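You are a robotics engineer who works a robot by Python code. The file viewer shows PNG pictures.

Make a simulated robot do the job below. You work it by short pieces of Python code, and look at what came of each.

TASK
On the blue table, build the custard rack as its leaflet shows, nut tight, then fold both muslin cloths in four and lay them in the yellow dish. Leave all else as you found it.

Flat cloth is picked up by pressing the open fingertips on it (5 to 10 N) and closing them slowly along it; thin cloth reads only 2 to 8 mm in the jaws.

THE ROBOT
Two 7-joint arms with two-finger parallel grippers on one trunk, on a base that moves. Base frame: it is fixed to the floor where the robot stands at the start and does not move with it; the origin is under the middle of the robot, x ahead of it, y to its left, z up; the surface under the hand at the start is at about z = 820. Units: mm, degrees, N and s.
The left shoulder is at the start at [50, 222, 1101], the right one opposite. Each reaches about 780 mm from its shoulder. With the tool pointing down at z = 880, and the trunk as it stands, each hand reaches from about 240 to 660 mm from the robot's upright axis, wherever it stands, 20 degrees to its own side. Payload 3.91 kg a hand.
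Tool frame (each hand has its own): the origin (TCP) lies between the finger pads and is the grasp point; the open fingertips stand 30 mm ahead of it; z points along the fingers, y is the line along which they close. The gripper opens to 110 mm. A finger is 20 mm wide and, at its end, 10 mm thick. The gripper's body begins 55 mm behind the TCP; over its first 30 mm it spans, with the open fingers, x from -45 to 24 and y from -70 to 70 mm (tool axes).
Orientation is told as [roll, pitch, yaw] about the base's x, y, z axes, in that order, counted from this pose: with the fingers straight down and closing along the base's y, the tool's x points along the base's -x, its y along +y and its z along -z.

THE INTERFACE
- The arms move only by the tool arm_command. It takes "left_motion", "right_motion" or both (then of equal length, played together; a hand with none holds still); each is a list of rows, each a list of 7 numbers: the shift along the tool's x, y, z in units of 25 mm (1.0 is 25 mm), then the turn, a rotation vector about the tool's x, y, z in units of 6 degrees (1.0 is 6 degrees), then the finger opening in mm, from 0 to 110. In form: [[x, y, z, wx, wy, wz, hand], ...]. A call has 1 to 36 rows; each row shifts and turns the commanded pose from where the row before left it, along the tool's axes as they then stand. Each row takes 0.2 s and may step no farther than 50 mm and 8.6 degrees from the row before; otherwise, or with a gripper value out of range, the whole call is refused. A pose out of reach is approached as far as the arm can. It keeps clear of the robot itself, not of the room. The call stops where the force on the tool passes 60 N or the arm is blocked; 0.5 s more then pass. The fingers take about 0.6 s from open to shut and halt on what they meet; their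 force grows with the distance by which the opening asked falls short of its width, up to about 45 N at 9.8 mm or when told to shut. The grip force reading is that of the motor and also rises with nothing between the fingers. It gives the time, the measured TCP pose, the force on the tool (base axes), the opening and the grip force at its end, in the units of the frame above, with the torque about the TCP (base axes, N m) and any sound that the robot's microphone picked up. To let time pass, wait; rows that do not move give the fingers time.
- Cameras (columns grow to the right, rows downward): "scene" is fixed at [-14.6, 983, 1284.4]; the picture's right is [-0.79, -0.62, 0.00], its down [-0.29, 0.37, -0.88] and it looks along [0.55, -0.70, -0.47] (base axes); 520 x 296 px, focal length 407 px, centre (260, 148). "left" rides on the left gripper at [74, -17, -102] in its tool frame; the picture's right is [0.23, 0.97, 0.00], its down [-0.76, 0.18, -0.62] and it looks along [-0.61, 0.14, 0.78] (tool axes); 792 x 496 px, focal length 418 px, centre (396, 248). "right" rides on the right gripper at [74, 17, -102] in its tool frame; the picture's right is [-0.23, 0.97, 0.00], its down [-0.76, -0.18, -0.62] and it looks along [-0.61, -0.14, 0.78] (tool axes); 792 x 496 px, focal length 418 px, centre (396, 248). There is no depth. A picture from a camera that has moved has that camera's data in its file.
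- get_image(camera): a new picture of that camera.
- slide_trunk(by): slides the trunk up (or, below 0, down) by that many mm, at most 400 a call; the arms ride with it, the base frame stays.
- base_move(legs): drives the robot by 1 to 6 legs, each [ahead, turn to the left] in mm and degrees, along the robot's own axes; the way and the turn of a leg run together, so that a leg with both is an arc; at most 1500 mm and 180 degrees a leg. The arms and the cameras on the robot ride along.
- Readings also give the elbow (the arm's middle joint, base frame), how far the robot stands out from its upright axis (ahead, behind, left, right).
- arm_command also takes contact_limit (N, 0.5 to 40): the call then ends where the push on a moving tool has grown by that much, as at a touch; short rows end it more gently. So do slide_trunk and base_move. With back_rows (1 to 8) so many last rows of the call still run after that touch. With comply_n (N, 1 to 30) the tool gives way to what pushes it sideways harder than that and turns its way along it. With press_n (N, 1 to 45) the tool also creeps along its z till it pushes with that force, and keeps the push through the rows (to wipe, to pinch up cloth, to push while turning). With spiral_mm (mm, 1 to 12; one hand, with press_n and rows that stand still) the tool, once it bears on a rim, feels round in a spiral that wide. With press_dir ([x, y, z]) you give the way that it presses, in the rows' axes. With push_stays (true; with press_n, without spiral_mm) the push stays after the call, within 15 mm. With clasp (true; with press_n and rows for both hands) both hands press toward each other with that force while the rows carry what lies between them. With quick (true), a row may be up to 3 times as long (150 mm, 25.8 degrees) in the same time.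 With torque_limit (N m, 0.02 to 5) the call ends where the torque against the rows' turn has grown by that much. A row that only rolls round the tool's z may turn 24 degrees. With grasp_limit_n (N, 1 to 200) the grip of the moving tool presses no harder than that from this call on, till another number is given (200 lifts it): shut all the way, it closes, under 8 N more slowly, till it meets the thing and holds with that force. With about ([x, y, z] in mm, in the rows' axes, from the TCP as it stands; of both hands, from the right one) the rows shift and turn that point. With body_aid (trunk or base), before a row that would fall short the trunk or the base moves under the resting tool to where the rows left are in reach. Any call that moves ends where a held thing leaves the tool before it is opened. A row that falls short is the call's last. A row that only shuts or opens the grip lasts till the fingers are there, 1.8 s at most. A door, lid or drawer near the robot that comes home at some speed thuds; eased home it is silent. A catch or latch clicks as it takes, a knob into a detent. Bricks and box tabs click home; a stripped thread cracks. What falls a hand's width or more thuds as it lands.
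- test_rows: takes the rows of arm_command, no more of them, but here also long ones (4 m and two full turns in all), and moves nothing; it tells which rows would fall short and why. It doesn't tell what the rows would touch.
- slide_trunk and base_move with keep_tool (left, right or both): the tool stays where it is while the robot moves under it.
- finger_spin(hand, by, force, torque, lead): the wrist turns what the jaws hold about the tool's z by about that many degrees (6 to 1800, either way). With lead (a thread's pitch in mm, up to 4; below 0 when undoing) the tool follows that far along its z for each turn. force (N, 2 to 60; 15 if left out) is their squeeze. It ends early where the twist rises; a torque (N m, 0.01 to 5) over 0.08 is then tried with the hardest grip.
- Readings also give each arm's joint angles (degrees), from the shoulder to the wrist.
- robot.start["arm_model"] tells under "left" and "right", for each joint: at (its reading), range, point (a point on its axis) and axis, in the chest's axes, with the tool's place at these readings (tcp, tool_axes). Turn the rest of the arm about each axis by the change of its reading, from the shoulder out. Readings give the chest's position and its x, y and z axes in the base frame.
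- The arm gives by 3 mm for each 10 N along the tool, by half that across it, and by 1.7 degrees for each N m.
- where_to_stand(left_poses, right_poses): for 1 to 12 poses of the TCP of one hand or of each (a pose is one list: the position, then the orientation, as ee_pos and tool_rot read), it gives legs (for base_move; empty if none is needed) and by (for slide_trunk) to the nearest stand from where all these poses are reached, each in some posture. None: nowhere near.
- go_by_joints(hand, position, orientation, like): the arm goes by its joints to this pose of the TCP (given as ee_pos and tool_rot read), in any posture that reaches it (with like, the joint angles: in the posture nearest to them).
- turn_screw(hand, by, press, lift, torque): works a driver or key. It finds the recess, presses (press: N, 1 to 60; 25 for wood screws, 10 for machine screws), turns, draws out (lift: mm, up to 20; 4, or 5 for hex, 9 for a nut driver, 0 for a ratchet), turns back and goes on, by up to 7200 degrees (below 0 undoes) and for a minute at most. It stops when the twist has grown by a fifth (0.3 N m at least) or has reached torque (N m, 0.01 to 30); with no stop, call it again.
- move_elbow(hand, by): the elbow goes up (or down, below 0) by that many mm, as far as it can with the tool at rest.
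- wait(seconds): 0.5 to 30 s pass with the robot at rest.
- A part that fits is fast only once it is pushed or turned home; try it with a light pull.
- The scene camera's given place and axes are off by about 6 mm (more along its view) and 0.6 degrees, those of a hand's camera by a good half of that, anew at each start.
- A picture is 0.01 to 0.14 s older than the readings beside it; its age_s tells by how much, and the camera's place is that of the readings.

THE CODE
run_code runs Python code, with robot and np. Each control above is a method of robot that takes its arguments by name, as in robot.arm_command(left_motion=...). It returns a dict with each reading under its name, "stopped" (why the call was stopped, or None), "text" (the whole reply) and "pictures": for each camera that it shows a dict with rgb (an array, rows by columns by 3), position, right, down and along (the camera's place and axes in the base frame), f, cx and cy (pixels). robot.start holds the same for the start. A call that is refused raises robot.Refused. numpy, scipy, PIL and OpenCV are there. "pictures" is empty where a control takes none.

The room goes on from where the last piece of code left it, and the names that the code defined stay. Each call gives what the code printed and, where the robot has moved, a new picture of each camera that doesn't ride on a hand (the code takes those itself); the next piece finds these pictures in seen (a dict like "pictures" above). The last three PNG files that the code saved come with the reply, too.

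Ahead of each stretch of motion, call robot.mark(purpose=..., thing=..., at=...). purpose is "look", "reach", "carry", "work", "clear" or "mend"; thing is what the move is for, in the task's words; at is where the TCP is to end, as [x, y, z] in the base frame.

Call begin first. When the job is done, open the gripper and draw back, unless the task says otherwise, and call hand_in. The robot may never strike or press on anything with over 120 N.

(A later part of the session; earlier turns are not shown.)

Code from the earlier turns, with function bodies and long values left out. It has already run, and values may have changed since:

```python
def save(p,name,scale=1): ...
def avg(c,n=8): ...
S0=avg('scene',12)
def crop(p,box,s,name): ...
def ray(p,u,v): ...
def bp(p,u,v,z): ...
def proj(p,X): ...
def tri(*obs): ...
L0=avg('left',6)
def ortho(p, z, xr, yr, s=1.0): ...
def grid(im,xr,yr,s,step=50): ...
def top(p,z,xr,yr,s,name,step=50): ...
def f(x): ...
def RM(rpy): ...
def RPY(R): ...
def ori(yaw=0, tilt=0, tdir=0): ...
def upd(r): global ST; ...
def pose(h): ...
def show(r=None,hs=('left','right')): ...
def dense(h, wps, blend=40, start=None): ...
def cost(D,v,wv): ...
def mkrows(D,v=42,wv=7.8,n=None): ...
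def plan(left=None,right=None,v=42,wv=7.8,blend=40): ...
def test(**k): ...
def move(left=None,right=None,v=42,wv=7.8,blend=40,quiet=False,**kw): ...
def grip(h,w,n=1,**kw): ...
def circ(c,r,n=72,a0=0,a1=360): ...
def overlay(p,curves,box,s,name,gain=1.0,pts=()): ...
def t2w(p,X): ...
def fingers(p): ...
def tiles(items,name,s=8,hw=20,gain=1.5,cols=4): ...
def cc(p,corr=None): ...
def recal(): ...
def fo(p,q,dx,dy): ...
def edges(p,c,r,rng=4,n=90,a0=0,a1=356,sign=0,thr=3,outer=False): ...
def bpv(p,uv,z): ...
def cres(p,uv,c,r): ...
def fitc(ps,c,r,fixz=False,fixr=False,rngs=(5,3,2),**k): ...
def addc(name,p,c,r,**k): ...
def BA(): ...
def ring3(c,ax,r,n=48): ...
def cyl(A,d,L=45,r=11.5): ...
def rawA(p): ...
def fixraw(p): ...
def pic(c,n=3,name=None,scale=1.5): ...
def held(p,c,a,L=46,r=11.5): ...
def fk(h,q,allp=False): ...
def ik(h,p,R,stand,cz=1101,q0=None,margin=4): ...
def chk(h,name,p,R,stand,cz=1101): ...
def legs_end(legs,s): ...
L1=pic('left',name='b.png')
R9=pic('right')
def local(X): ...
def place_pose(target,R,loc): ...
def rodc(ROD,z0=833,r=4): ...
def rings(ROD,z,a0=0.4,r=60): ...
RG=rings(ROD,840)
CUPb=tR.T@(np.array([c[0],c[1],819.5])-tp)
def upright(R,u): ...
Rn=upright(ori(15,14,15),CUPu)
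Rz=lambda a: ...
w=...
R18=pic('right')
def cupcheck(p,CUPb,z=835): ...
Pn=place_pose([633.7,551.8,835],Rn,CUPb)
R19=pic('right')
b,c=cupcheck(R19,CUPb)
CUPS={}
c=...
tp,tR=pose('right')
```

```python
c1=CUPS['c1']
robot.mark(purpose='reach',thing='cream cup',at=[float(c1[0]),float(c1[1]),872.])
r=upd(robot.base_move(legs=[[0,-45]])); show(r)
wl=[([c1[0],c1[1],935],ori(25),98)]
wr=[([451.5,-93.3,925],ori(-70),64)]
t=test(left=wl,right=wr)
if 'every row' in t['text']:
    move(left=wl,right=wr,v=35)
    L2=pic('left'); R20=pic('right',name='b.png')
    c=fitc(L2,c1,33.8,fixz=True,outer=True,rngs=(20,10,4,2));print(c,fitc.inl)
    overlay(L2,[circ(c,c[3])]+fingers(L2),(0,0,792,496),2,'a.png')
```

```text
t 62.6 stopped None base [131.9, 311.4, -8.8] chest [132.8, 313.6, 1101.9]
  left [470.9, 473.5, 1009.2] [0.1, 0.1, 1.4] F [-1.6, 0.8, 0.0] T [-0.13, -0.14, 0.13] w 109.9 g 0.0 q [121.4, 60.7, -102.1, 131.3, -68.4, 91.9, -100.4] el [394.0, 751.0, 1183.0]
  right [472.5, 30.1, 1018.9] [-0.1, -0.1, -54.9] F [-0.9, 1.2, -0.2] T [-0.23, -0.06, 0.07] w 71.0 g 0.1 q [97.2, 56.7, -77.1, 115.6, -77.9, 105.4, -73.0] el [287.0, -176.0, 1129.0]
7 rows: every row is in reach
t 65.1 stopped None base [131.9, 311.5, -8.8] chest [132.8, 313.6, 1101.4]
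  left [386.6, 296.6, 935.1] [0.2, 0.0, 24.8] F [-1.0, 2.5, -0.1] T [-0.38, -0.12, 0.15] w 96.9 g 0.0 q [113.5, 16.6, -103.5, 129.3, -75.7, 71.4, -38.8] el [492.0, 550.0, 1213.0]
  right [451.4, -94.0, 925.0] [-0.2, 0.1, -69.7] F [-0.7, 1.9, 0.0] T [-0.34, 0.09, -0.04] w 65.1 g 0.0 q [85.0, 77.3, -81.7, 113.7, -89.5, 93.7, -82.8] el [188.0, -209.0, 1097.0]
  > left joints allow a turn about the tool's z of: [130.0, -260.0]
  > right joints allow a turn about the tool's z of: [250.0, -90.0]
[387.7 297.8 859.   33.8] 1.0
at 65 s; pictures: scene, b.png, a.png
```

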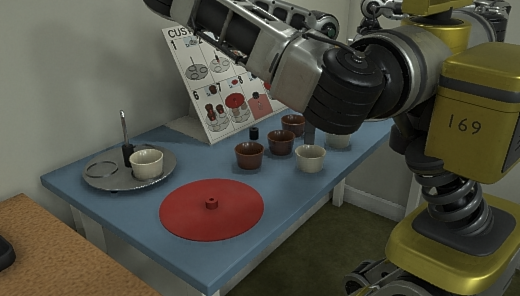

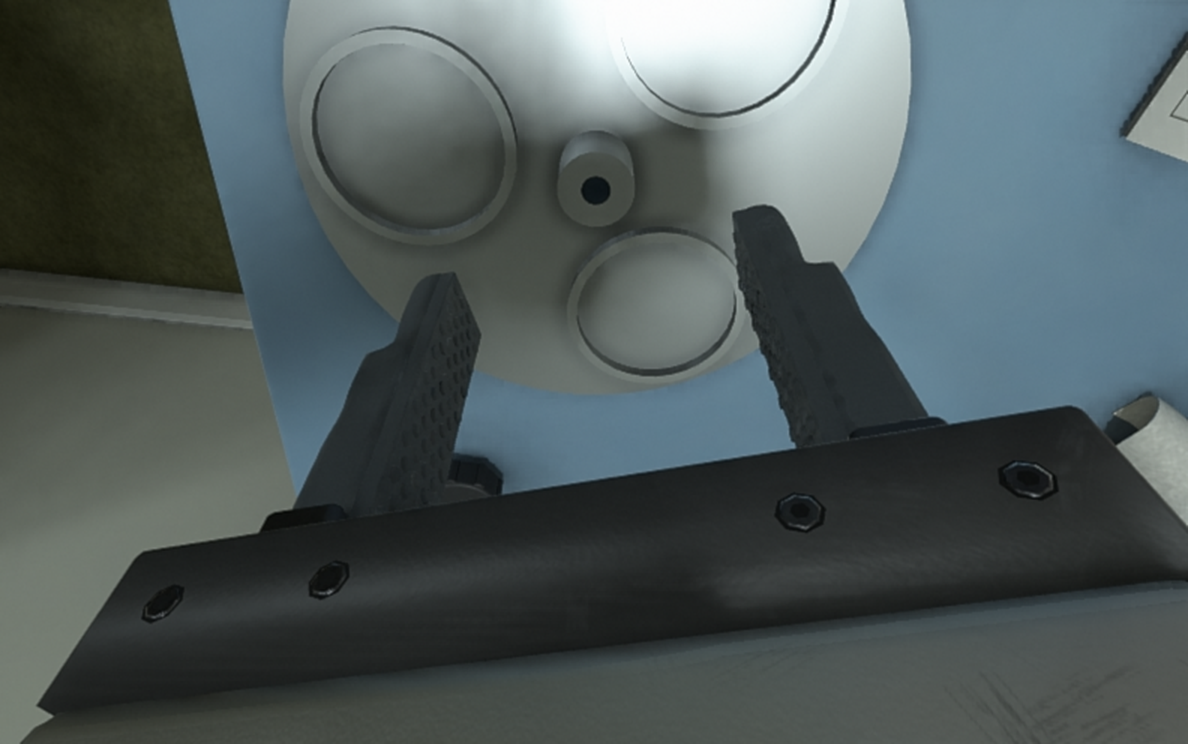

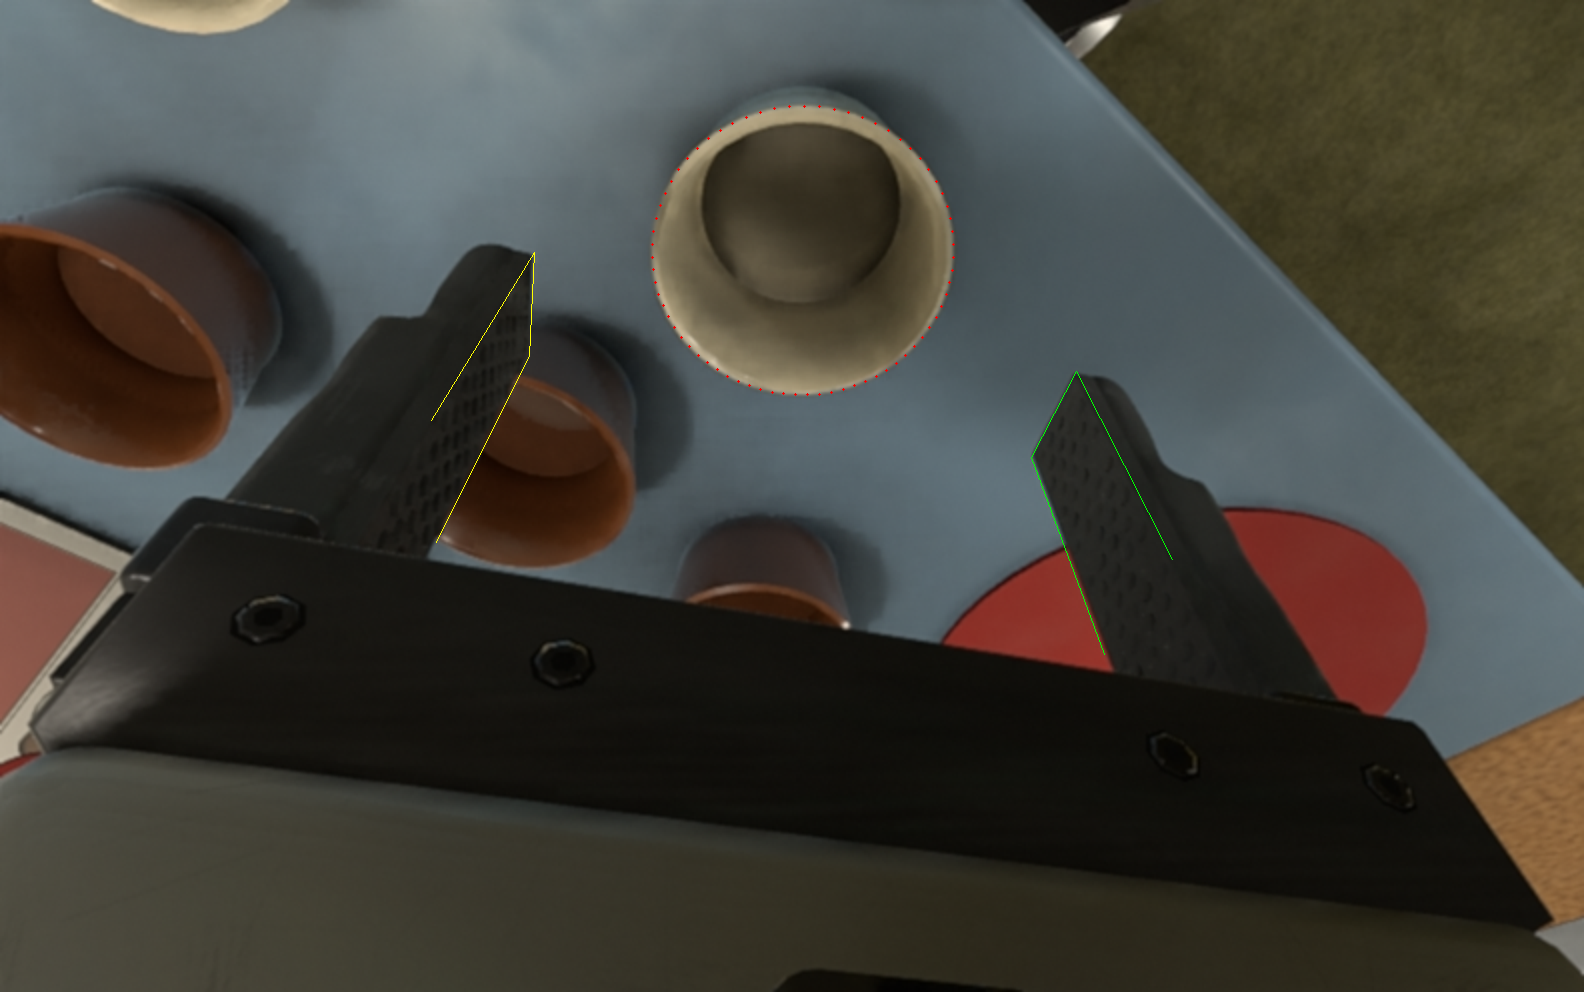

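```python
def pickcup(h,c,R,wd=96):
    G=np.array(c[:3],float)-13*R[:,2]
    move(**{h:[(G+[0,0,35],R,wd),(G,R,wd)]},v=14,quiet=True)
    p=pic(h,2); c=fitc(p,c[:3],33.7,fixz=True,outer=True,rngs=(8,4,2)); print('at grip',c,fitc.inl,pose(h)[0])
    assert fitc.inl>.5 and np.linalg.norm(c[:2]-(G+13*R[:,2])[:2])<4
    grip(h,0,grasp_limit_n=20)
    p=pic(h,2); c=fitc(p,c[:3],33.7,fixz=True,outer=True,rngs=(6,3,2)); print('held',c,fitc.inl)
    tp,tR=pose(h); return tR.T@(np.array([c[0],c[1],819.5])-tp), tR.T@np.array([0,0,1.])
CUPb,CUPu=pickcup('left',c,ori(25)); print(CUPb)
tp,tR=pose('left')
Rn=upright(ori(90),CUPu)
Pn=place_pose([724,604.5,835],Rn,CUPb)
w=[(tp+[0,0,80],None),([520,560,985],upright(ori(60),CUPu)),([640,660,985],Rn),(Pn+[0,8,75],Rn),(Pn+[0,3,35],Rn)]
test(left=w)
```

```text
at grip [387.5 297.7 859.   33.5] 0.9340659340659341 [388.  297.9 871.2]
t 68.7 stopped None base [131.9, 311.5, -8.8] chest [132.8, 313.6, 1102.2]
  left [388.0, 297.9, 871.9] [-0.2, -0.1, 25.3] F [-2.6, 0.6, 1.4] T [-0.01, -0.32, 0.13] w 66.2 g 16.5 q [107.2, 13.6, -112.7, 129.3, -88.4, 65.3, -33.9] el [504.0, 534.0, 1182.0]
  > left joints allow a turn about the tool's z of: [130.0, -240.0]
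held [387.7 297.7 859.   33.6] 0.9101123595505618
[ 0.5  0.2 52.4]
17 rows: every row is in reach
at 69 s; pictures: scene
```

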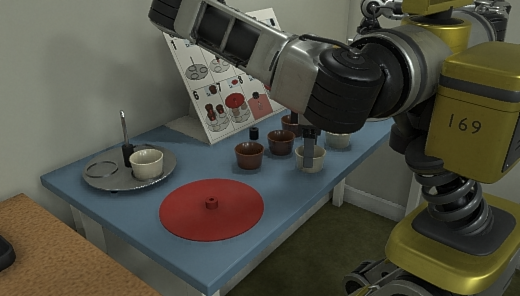

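```python
robot.mark(purpose='carry',thing='cream cup',at=[float(x) for x in Pn])
move(left=w,v=36)
L3=pic('left'); b,c=cupcheck(L3,CUPb)
RG=rings(np.array([693.7,552.2]),840)
overlay(L3,[circ(c,33.6),circ(b,28),circ(RG['FL'],29.5),circ(RG['FL'],33),circ(RG['N']+[0,0,34.5],33.7),circ([693.7,552.2,835],99,150),circ([693.7,552.2,881],11.5,24)],(100,0,700,330),2,'a.png',1.3)
```

```text
t 73.2 stopped None base [131.9, 311.5, -8.8] chest [132.9, 313.7, 1102.3]
  left [725.1, 606.3, 921.0] [0.0, 0.0, 89.7] F [-3.0, -0.9, -0.1] T [0.16, -0.27, 0.06] w 66.2 g 16.5 q [104.4, 47.9, -114.5, 65.0, -75.4, 81.8, -67.4] el [454.0, 700.0, 1147.0]
  > left joints allow a turn about the tool's z of: [100.0, -240.0]
cup told [724.9 605.8 868.6] rim fit [724.9 605.8 908.1  33.6] 0.8823529411764706
at 73 s; pictures: scene, a.png
```

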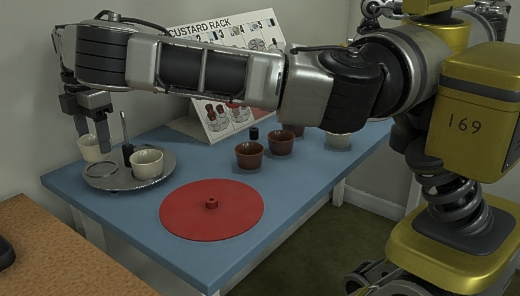

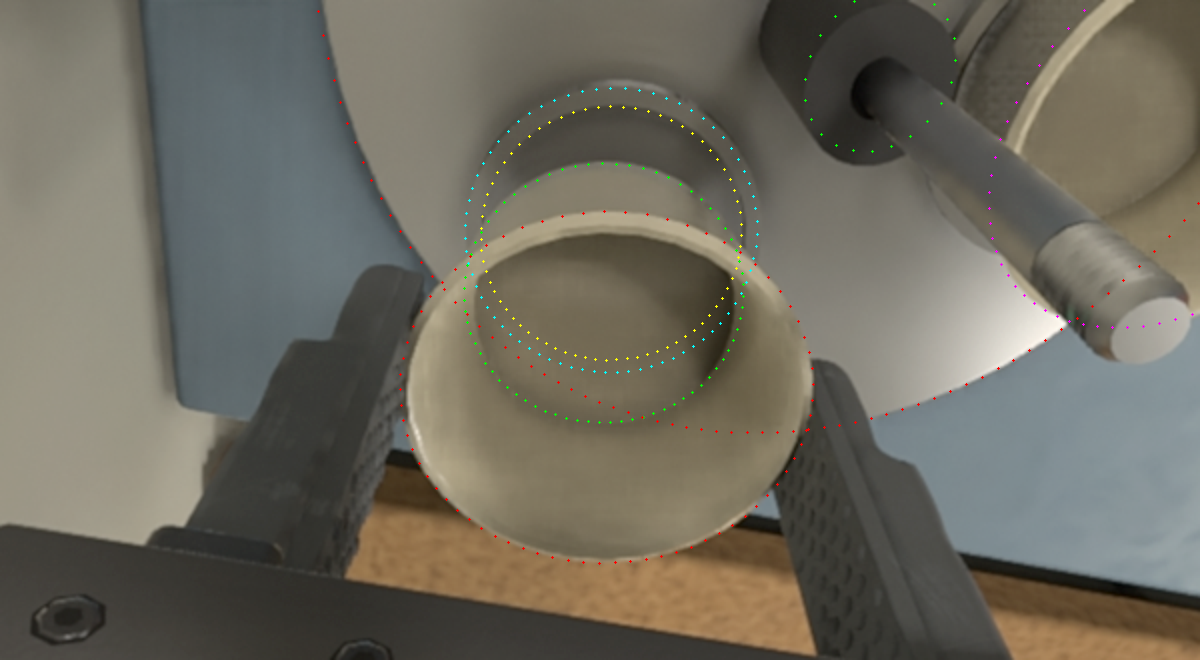

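```python
def setcup(h,xy,z,Rn,CUPb):
    Pn=place_pose([xy[0],xy[1],z],Rn,CUPb)
    r=move(**{h:[(Pn+[0,0,12],Rn),(Pn+[0,0,-3],Rn)]},v=5,blend=4,contact_limit=6)
    p=pic(h); b,c=cupcheck(p,CUPb)
    overlay(p,[circ(c,33.7),circ([xy[0],xy[1],z+5],29.5),circ([xy[0],xy[1],z+5],33)],(150,0,670,330),2,'a.png',1.3)
    return b
b=setcup('left',[723.0,604.0],835,Rn,CUPb)
if b[2]<836.5:
    c2=CUPS['c2']+[1,1,0]; tp,tR=pose('left')
    robot.mark(purpose='clear',thing='cream cup',at=[float(tp[0]),float(tp[1]),990.])
    grip('left',86)
    robot.mark(purpose='reach',thing='cream cup',at=[float(c2[0]),float(c2[1]),872.])
    w=[(tp+[0,6,110],None),([640,620,1020],ori(75)),([480,380,990],ori(45),96),([c2[0],c2[1],935],ori(25),97)]
    t=test(left=w)
    if 'every row' in t['text']:
        move(left=w,v=40)
        L4=pic('left'); c=fitc(L4,c2,33.8,fixz=True,outer=True,rngs=(20,10,4,2));print(c,fitc.inl)
        overlay(L4,[circ(c,c[3])]+fingers(L4),(0,0,792,496),1,'b.png')
```

```text
t 75.2 stopped None base [131.9, 311.5, -8.8] chest [132.6, 313.6, 1102.2]
  left [722.3, 605.0, 886.9] [-0.4, -0.3, 90.2] F [-1.0, 0.4, 3.4] T [0.07, -0.12, 0.13] w 66.2 g 16.0 q [102.0, 47.9, -117.2, 66.5, -75.4, 76.6, -66.0] el [456.0, 700.0, 1137.0]
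  > left joints allow a turn about the tool's z of: [100.0, -240.0]
cup told [722.5 604.8 834.5] rim fit [722.2 604.5 874.   33.6] 0.8192771084337349
t 76.2 stopped None base [131.9, 311.5, -8.8] chest [132.8, 313.7, 1102.1]
  left [722.2, 605.0, 886.8] [-0.4, -0.3, 90.2] F [-1.0, 0.1, -1.0] T [0.09, -0.18, 0.13] w 86.1 g 0.1 q [102.1, 48.0, -117.2, 66.6, -75.5, 76.6, -65.9] el [456.0, 700.0, 1137.0]
  > left joints allow a turn about the tool's z of: [100.0, -240.0]
19 rows: every row is in reach
t 80.6 stopped None base [131.9, 311.5, -8.8] chest [132.8, 313.6, 1103.1]
  left [395.5, 158.0, 934.7] [-0.2, 0.1, 25.0] F [-1.1, 2.4, -0.6] T [-0.23, -0.09, 0.06] w 95.3 g 0.1 q [109.9, -7.7, -101.1, 99.5, -72.1, 73.6, -43.5] el [480.0, 425.0, 1199.0]
  > left joints allow a turn about the tool's z of: [130.0, -200.0]
[394.9 157.3 859.   33.7] 0.9565217391304348
at 81 s; pictures: scene, a.png, b.png
```

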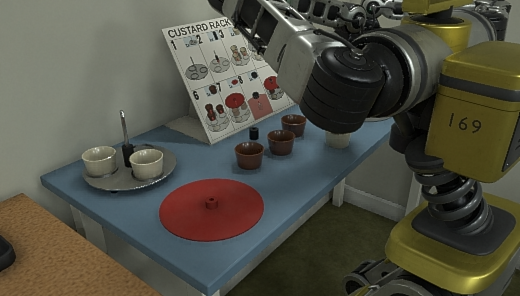

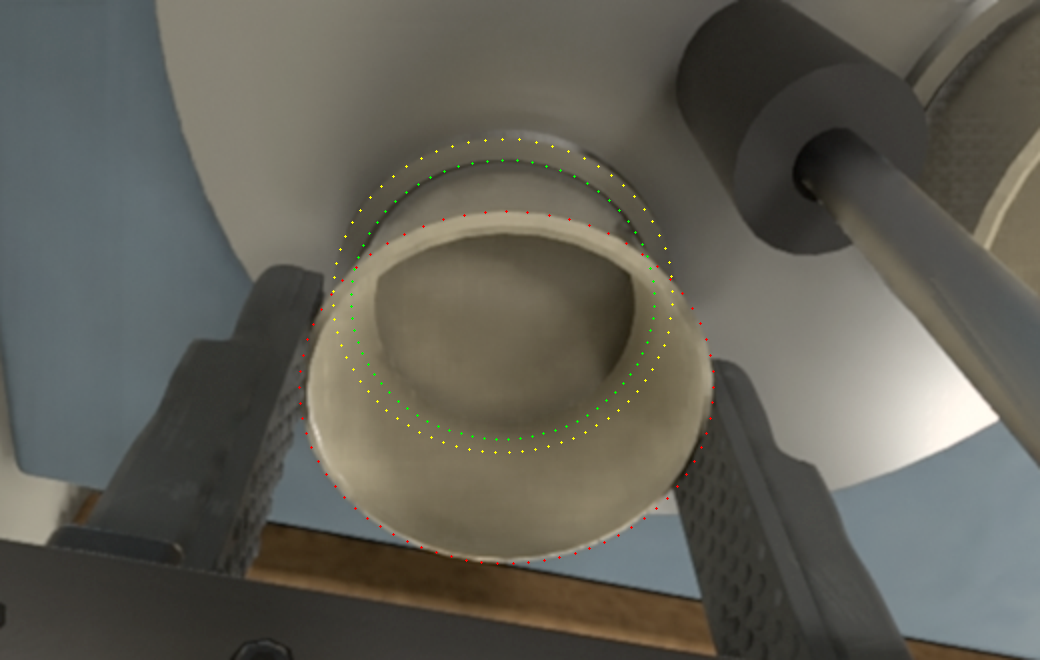

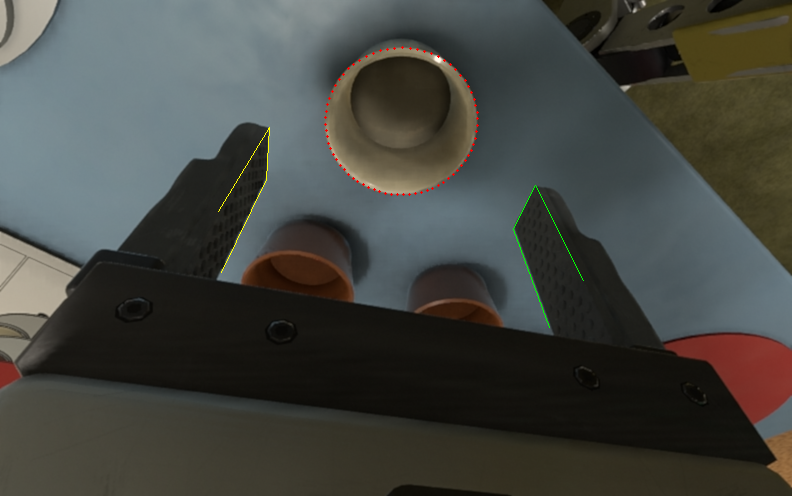

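```python
print(tri((S0,155+58/9,262/9),(R9,792-506/2,496-446/2)), tri((S0,155+1052/9,68/9),(R9,792-1365/2,496-279/2)))
CUPb,CUPu=pickcup('left',c,ori(25)); print(CUPb)
tp,tR=pose('left')
Rn=upright(ori(120),CUPu)
Pn=place_pose([723.5,500.2,835],Rn,CUPb)
w=[(tp+[0,0,85],None),([530,390,985],upright(ori(85),CUPu)),([655,478,985],Rn),(Pn+[3,-8,75],Rn),(Pn+[1,-3,35],Rn)]
t=test(left=w)
if 'every row' in t['text']:
    robot.mark(purpose='carry',thing='cream cup',at=[float(x) for x in Pn])
    move(left=w,v=36)
    L5=pic('left'); b,c=cupcheck(L5,CUPb)
    RG=rings(np.array([693.1,551.8]),840)
    overlay(L5,[circ(c,33.6),circ(b,28),circ(RG['FR'],29.5),circ(RG['FR'],33),circ([693.1,551.8,835],99,150),circ([693.1,551.8,881],11.5,24)],(100,0,700,330),2,'a.png',1.3); print(RG['FR'])
```

```text
(array([ 783.4,  349.5, 1083.2]), [np.float64(0.06670558911442491), np.float64(0.06670558911422508)]) (array([ 762.8,  -63.9, 1083.7]), [np.float64(0.6141300119388785), np.float64(0.6141300119391018)])
at grip [394.9 157.2 859.   33.5] 0.9021739130434783 [395.  158.4 871.9]
t 84.0 stopped None base [131.9, 311.5, -8.8] chest [132.8, 313.7, 1101.6]
  left [395.3, 158.3, 872.0] [0.1, 0.2, 25.0] F [0.2, 1.6, -1.2] T [-0.13, 0.06, -0.01] w 67.2 g 17.6 q [105.1, -10.3, -108.8, 99.0, -77.4, 66.9, -41.9] el [483.0, 411.0, 1171.0]
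  > left joints allow a turn about the tool's z of: [130.0, -190.0]
held [394.4 157.9 859.   33.5] 0.8414634146341463
[ 0.8 -0.  52.5]
18 rows: every row is in reach
t 88.3 stopped None base [131.9, 311.5, -8.8] chest [132.8, 313.7, 1101.8]
  left [723.9, 498.4, 923.2] [-0.2, 0.0, 119.9] F [-1.3, 1.6, -2.3] T [-0.18, -0.04, 0.06] w 67.2 g 16.8 q [107.0, 35.8, -119.3, 68.0, -69.9, 78.0, -24.8] el [481.0, 646.0, 1166.0]
  > left joints allow a turn about the tool's z of: [150.0, -200.0]
cup told [724.5 497.8 870.7] rim fit [724.2 497.7 910.2  33.6] 0.891566265060241
[723.5 500.  840. ]
at 88 s; pictures: scene, a.png
```

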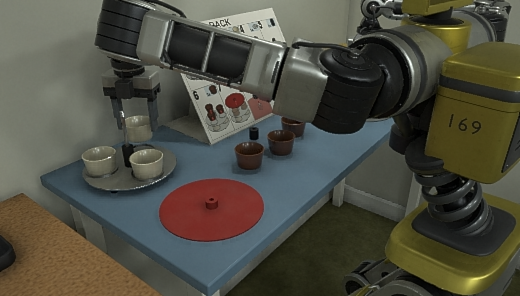

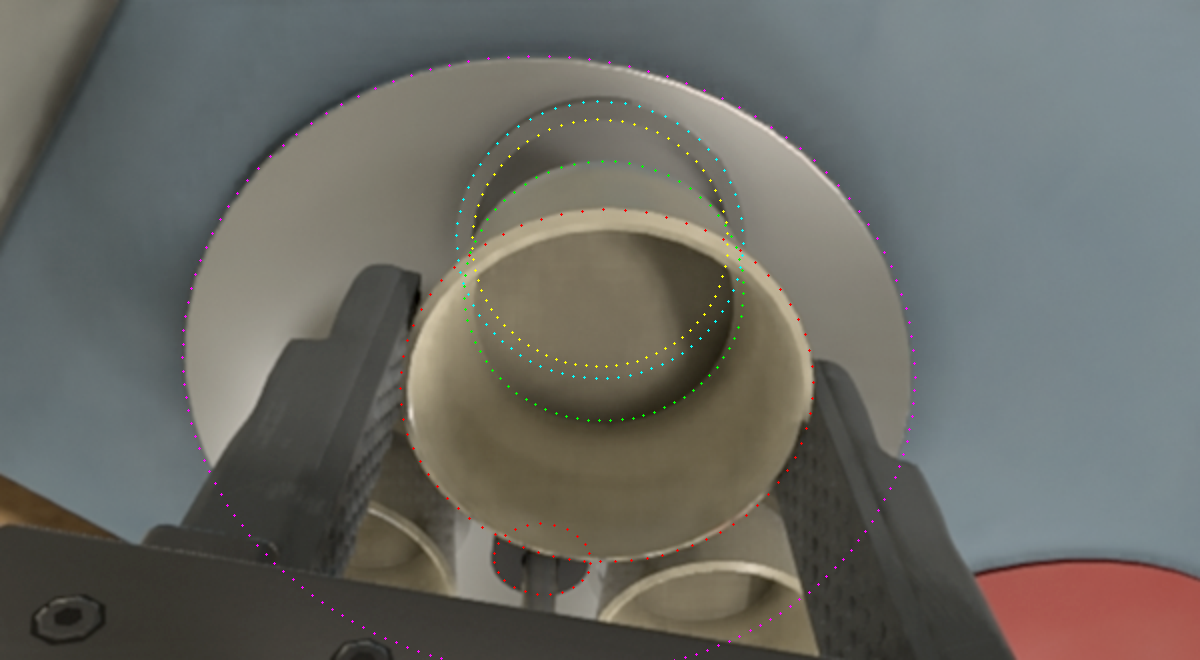

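```python
b=setcup('left',[723.6,499.9],835,Rn,CUPb)
if b[2]<836.5:
    b1=CUPS['b1']+[1,1,0]; tp,tR=pose('left')
    robot.mark(purpose='clear',thing='cream cup',at=[float(tp[0]),float(tp[1]),990.])
    grip('left',86)
    robot.mark(purpose='reach',thing='brown cup',at=[float(b1[0]),float(b1[1]),872.])
    w=[(tp+[4,-8,105],None),([640,460,1010],ori(105)),([b1[0],b1[1],965],ori(70),97),([b1[0],b1[1],935],ori(70),97)]
    t=test(left=w)
    if 'every row' in t['text']:
        move(left=w,v=36)
        L6=pic('left'); cb=fitc(L6,b1,33.5,fixz=True,outer=True,rngs=(20,10,4,2));print(cb,fitc.inl)
        overlay(L6,[circ(cb,cb[3])]+fingers(L6),(0,0,792,496),1,'b.png')
th=fitc(R20,[451.5,-93.3,840.5],4.5,fixz=True,rngs=(8,4,2),sign=1);print(th,fitc.inl)
to=fitc(R20,[451.5,-93.3,821],100,fixr=True,rngs=(8,4,2));print(to,fitc.inl)
overlay(R20,[circ(th,th[3],24),circ(th,11.5),circ([th[0],th[1],821],11.5)],(330,60,470,180),8,'c.png')
```

```text
t 90.7 stopped None base [131.9, 311.5, -8.8] chest [132.5, 313.6, 1102.3]
  left [722.5, 500.5, 886.9] [0.1, 0.5, 119.8] F [-2.1, 1.7, 2.0] T [-0.15, -0.02, 0.17] w 67.2 g 17.4 q [104.2, 35.8, -122.0, 68.3, -69.5, 72.6, -25.2] el [484.0, 646.0, 1154.0]
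  > left joints allow a turn about the tool's z of: [150.0, -200.0]
cup told [723.1 499.4 834.4] rim fit [722.8 499.5 873.9  33.6] 0.9047619047619048
t 91.7 stopped None base [131.9, 311.5, -8.8] chest [132.8, 313.7, 1102.3]
  left [722.5, 500.6, 886.9] [0.2, 0.5, 119.8] F [-1.1, 1.8, -1.3] T [-0.16, 0.03, 0.16] w 86.1 g 0.1 q [104.2, 35.9, -122.0, 68.4, -69.5, 72.7, -25.2] el [484.0, 646.0, 1154.0]
  > left joints allow a turn about the tool's z of: [150.0, -200.0]
11 rows: every row is in reach
t 94.6 stopped None base [131.9, 311.5, -8.8] chest [132.8, 313.7, 1101.4]
  left [504.2, 367.9, 933.0] [0.0, 0.0, 70.5] F [-1.3, 0.8, -3.4] T [-0.13, -0.18, 0.15] w 97.2 g 0.1 q [116.5, 34.5, -115.0, 119.6, -75.0, 71.9, -22.7] el [470.0, 642.0, 1208.0]
  > left joints allow a turn about the tool's z of: [150.0, -210.0]
[502.8 370.1 859.   33.5] 0.8913043478260869
[450.7 -94.6 840.5   4.5] 1.0
[450.4 -94.4 820.4 100. ] 0.92
at 95 s; pictures: scene, a.png, b.png, c.png
```

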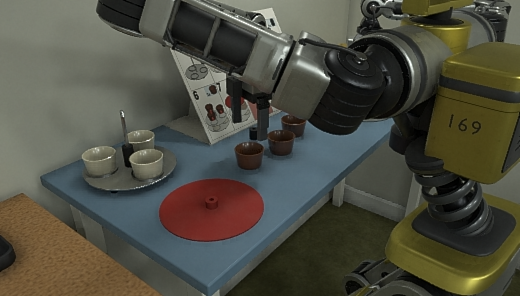

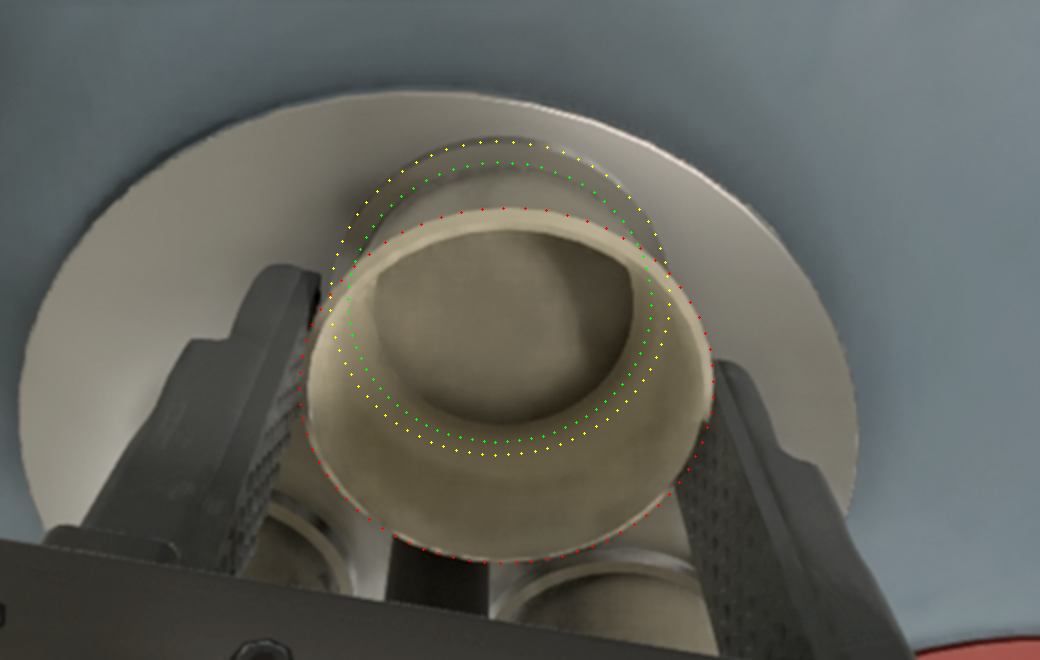

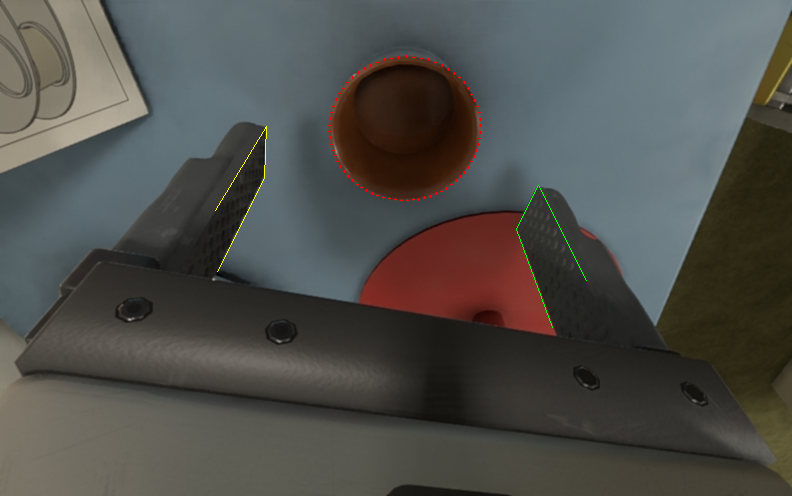

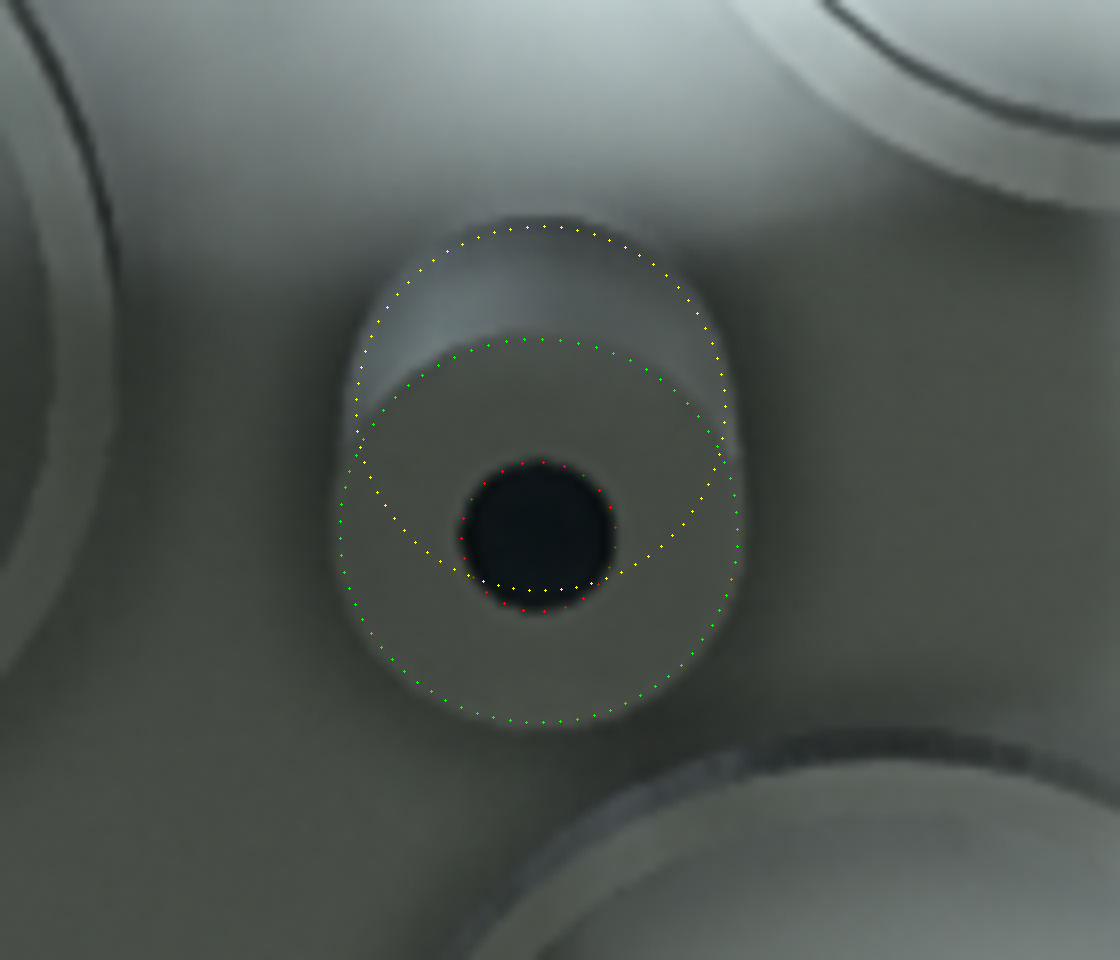

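```python
CUPb,CUPu=pickcup('left',cb,ori(70)); print(CUPb)
TRc=np.array([450.6,-94.5,840.5])
for a in (180,60,-60):
    x=fitc(R20,[TRc[0]+60*np.cos(np.radians(a)),TRc[1]+60*np.sin(np.radians(a)),826],29.5,fixz=True,rngs=(6,3,2)); print(x,np.degrees(np.arctan2(x[1]-TRc[1],x[0]-TRc[0])),np.linalg.norm(x[:2]-TRc[:2]))
tp,tR=pose('left')
robot.mark(purpose='reach',thing='tray',at=[450.6,-94.5,857.5])
move(left=[(tp+[0,0,70],None),([470,440,1000],upright(ori(55),CUPu))],right=[([450.6,-94.5,885],ori(-70),56),([450.6,-94.5,858],ori(-70),56)],v=20)
R21=pic('right')
th=fitc(R21,TRc,4.5,fixz=True,rngs=(10,4,2),sign=1);print(th,fitc.inl)
overlay(R21,[circ(th,th[3],24),circ(th,12)]+fingers(R21),(200,50,600,350),3,'c.png')
```

```text
at grip [502.7 369.8 859.   33.2] 0.6847826086956522 [503.1 370.  872. ]
t 98.1 stopped None base [131.9, 311.5, -8.8] chest [132.8, 313.7, 1102.5]
  left [503.1, 370.0, 871.9] [0.0, -0.1, 70.0] F [-1.0, 1.1, -0.3] T [-0.21, -0.11, 0.24] w 66.2 g 16.9 q [109.7, 32.8, -120.4, 119.7, -84.4, 65.3, -19.9] el [484.0, 632.0, 1181.0]
  > left joints allow a turn about the tool's z of: [150.0, -200.0]
held [502.8 369.4 859.   33.1] 0.6521739130434783
[ 0.7  0.  52.4]
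[390.6 -94.3 826.   30.3] 179.7692059003177 59.96949283611232
[481.1 -42.6 826.   29.7] 59.56754486933235 60.149748752896095
[ 480.4 -146.   826.    30.2] -59.941955069896245 59.499688275972446
t 100.5 stopped None base [131.9, 311.5, -8.8] chest [132.8, 313.8, 1102.3]
  left [470.4, 441.3, 1000.4] [0.0, 0.1, 54.8] F [-1.0, 0.7, -1.7] T [0.07, -0.05, 0.16] w 65.9 g 16.7 q [126.7, 52.5, -110.2, 130.4, -67.1, 83.7, -43.6] el [410.0, 723.0, 1214.0]
  right [450.6, -93.9, 858.2] [0.3, -0.1, -70.2] F [-1.2, 1.0, 1.4] T [-0.13, -0.15, 0.23] w 55.1 g 0.0 q [76.9, 77.1, -85.9, 113.3, -96.3, 82.9, -82.2] el [187.0, -209.0, 1084.0]
  > left joints allow a turn about the tool's z of: [130.0, -230.0]
  > right joints allow a turn about the tool's z of: [250.0, -90.0]
[450.9 -94.9 840.5   4.5] 1.0
at 101 s; pictures: scene, c.png
```

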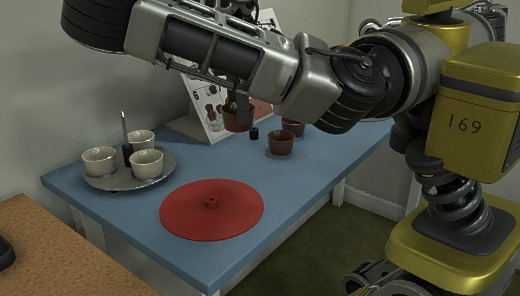

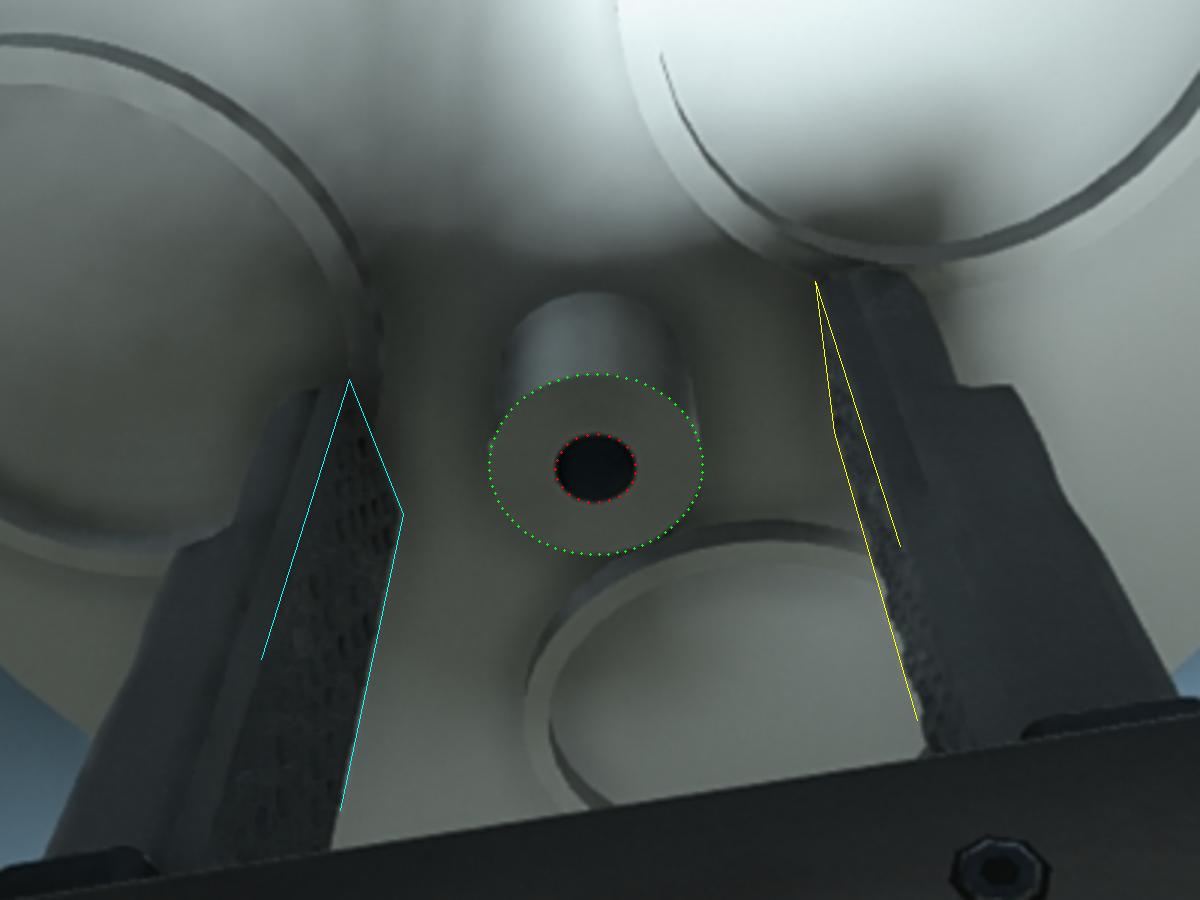

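```python
grip('right',0,grasp_limit_n=200)
R22=pic('right')
th=fitc(R22,TRc,4.5,fixz=True,rngs=(10,4,2),sign=1);print(th,fitc.inl)
tp,tR=pose('right')
TRh=tR.T@(th[:3]-tp); TRb=tR.T@(np.array([th[0],th[1],819.3])-tp); TRu=tR.T@np.array([0,0,1.]); TRR=tR.copy(); print(TRh,TRb)
robot.mark(purpose='carry',thing='tray',at=[693.5,552.,920.])
move(right=[(tp+[0,0,110],None),([505,105,1020],Rz(-45)@TRR)],v=30)
R23=pic('right')
overlay(R23,[circ(t2w(R23,TRh)[0],4.5,24),circ(t2w(R23,TRh)[0],12),circ(t2w(R23,TRb)[0]+[0,0,1.5],100,200)],(0,0,792,400),2,'c.png')
```

```text
t 101.1 stopped None base [131.9, 311.5, -8.8] chest [132.8, 313.7, 1102.3]
  right [450.6, -93.9, 858.1] [0.2, -0.1, -70.1] F [-1.2, 0.9, 1.2] T [-0.14, -0.13, 0.29] w 21.9 g 45.3 q [76.9, 77.1, -85.9, 113.3, -96.3, 83.0, -82.2] el [187.0, -209.0, 1084.0]
  > right joints allow a turn about the tool's z of: [250.0, -90.0]
[451.  -94.7 840.5   4.5] 1.0
[-0.9  0.  17.6] [-0.8 -0.  38.8]
t 104.0 stopped None base [131.9, 311.5, -8.8] chest [132.9, 313.5, 1101.9]
  right [506.5, 105.2, 1020.2] [0.3, -0.1, -115.3] F [-1.4, 0.6, -3.3] T [-0.05, -0.19, 0.06] w 21.9 g 45.0 q [99.5, 41.2, -80.6, 108.7, -78.3, 102.5, -4.2] el [351.0, -128.0, 1144.0]
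  > right joints allow a turn about the tool's z of: [180.0, -170.0]
at 104 s; pictures: scene, c.png
```

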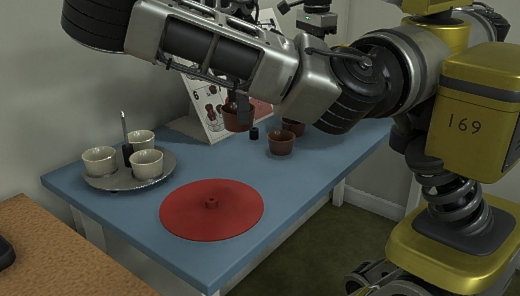

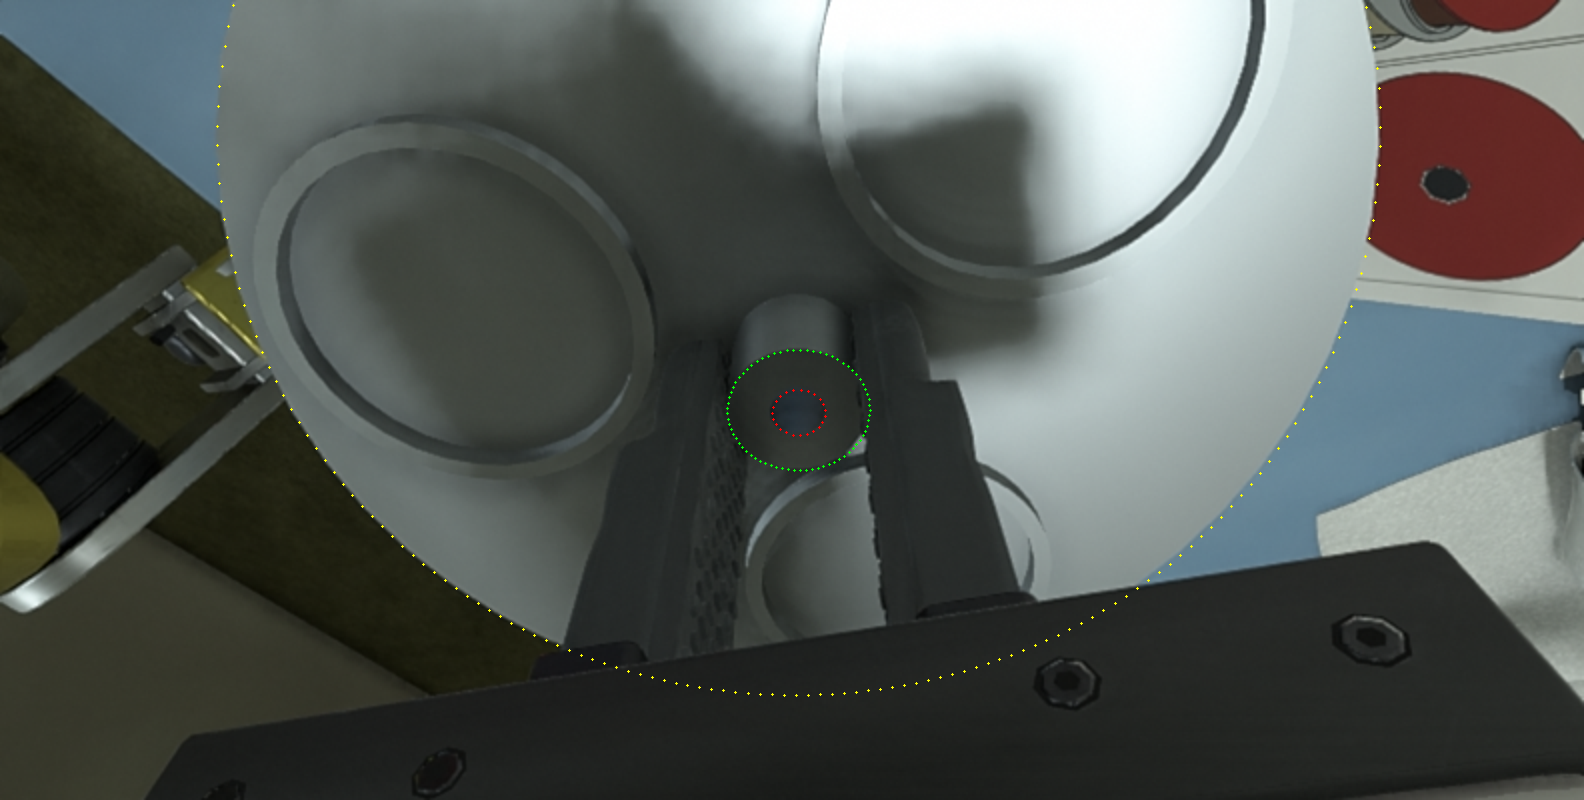

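```python
r=upd(robot.base_move(legs=[[0,46]])); show(r)
R24=pic('right',name='a.png')
Rt=Rz(0.4)@TRR
ROD=np.array([693.6,552.2,964.])
w=[(place_pose(ROD+[0,0,10],Rt,TRb),Rt)]
t=test(right=w)
if 'every row' in t['text']:
    move(right=w,v=25)
    R25=pic('right',name='b.png'); S5=pic('scene',8)
    cen=t2w(R25,TRb)[0]; print(cen)
    x=fitc(S5,cen+[0,0,1],100,fixz=True,fixr=True,rngs=(4,2));print(x,fitc.inl)
    overlay(S5,[circ(x,100,120)]+rodc(np.array([692.7,547,962])),(50,50,200,200),7,'c.png')
```

```text
t 106.5 stopped None base [130.9, 317.9, 37.8] chest [133.0, 313.7, 1101.9]
  left [271.8, 646.6, 1000.5] [0.0, 0.0, 101.6] F [-2.6, -1.1, -2.8] T [0.14, -0.25, 0.14] w 65.9 g 16.7 q [126.7, 52.3, -110.1, 130.4, -67.0, 83.8, -43.5] el [26.0, 796.0, 1214.0]
  right [540.6, 442.7, 1019.9] [0.3, 0.0, -68.5] F [-1.9, -0.2, -3.3] T [-0.04, -0.22, 0.14] w 21.9 g 44.7 q [99.4, 41.3, -80.5, 108.8, -78.3, 102.5, -4.2] el [604.0, 169.0, 1144.0]
6 rows: every row is in reach
t 108.7 stopped None base [130.9, 317.9, 37.9] chest [132.9, 313.8, 1101.9]
  right [692.5, 552.9, 1012.8] [0.3, -0.1, -69.4] F [-2.2, 0.2, -3.1] T [-0.09, -0.35, 0.2] w 21.9 g 44.8 q [98.5, 16.6, -84.7, 48.2, -89.3, 101.0, -40.6] el [576.0, 294.0, 1147.0]
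  > right joints allow a turn about the tool's z of: [210.0, -130.0]
[693.  552.1 974. ]
[694.2 547.4 975.  100. ] 0.8292682926829268
at 109 s; pictures: scene, a.png, b.png, c.png
```

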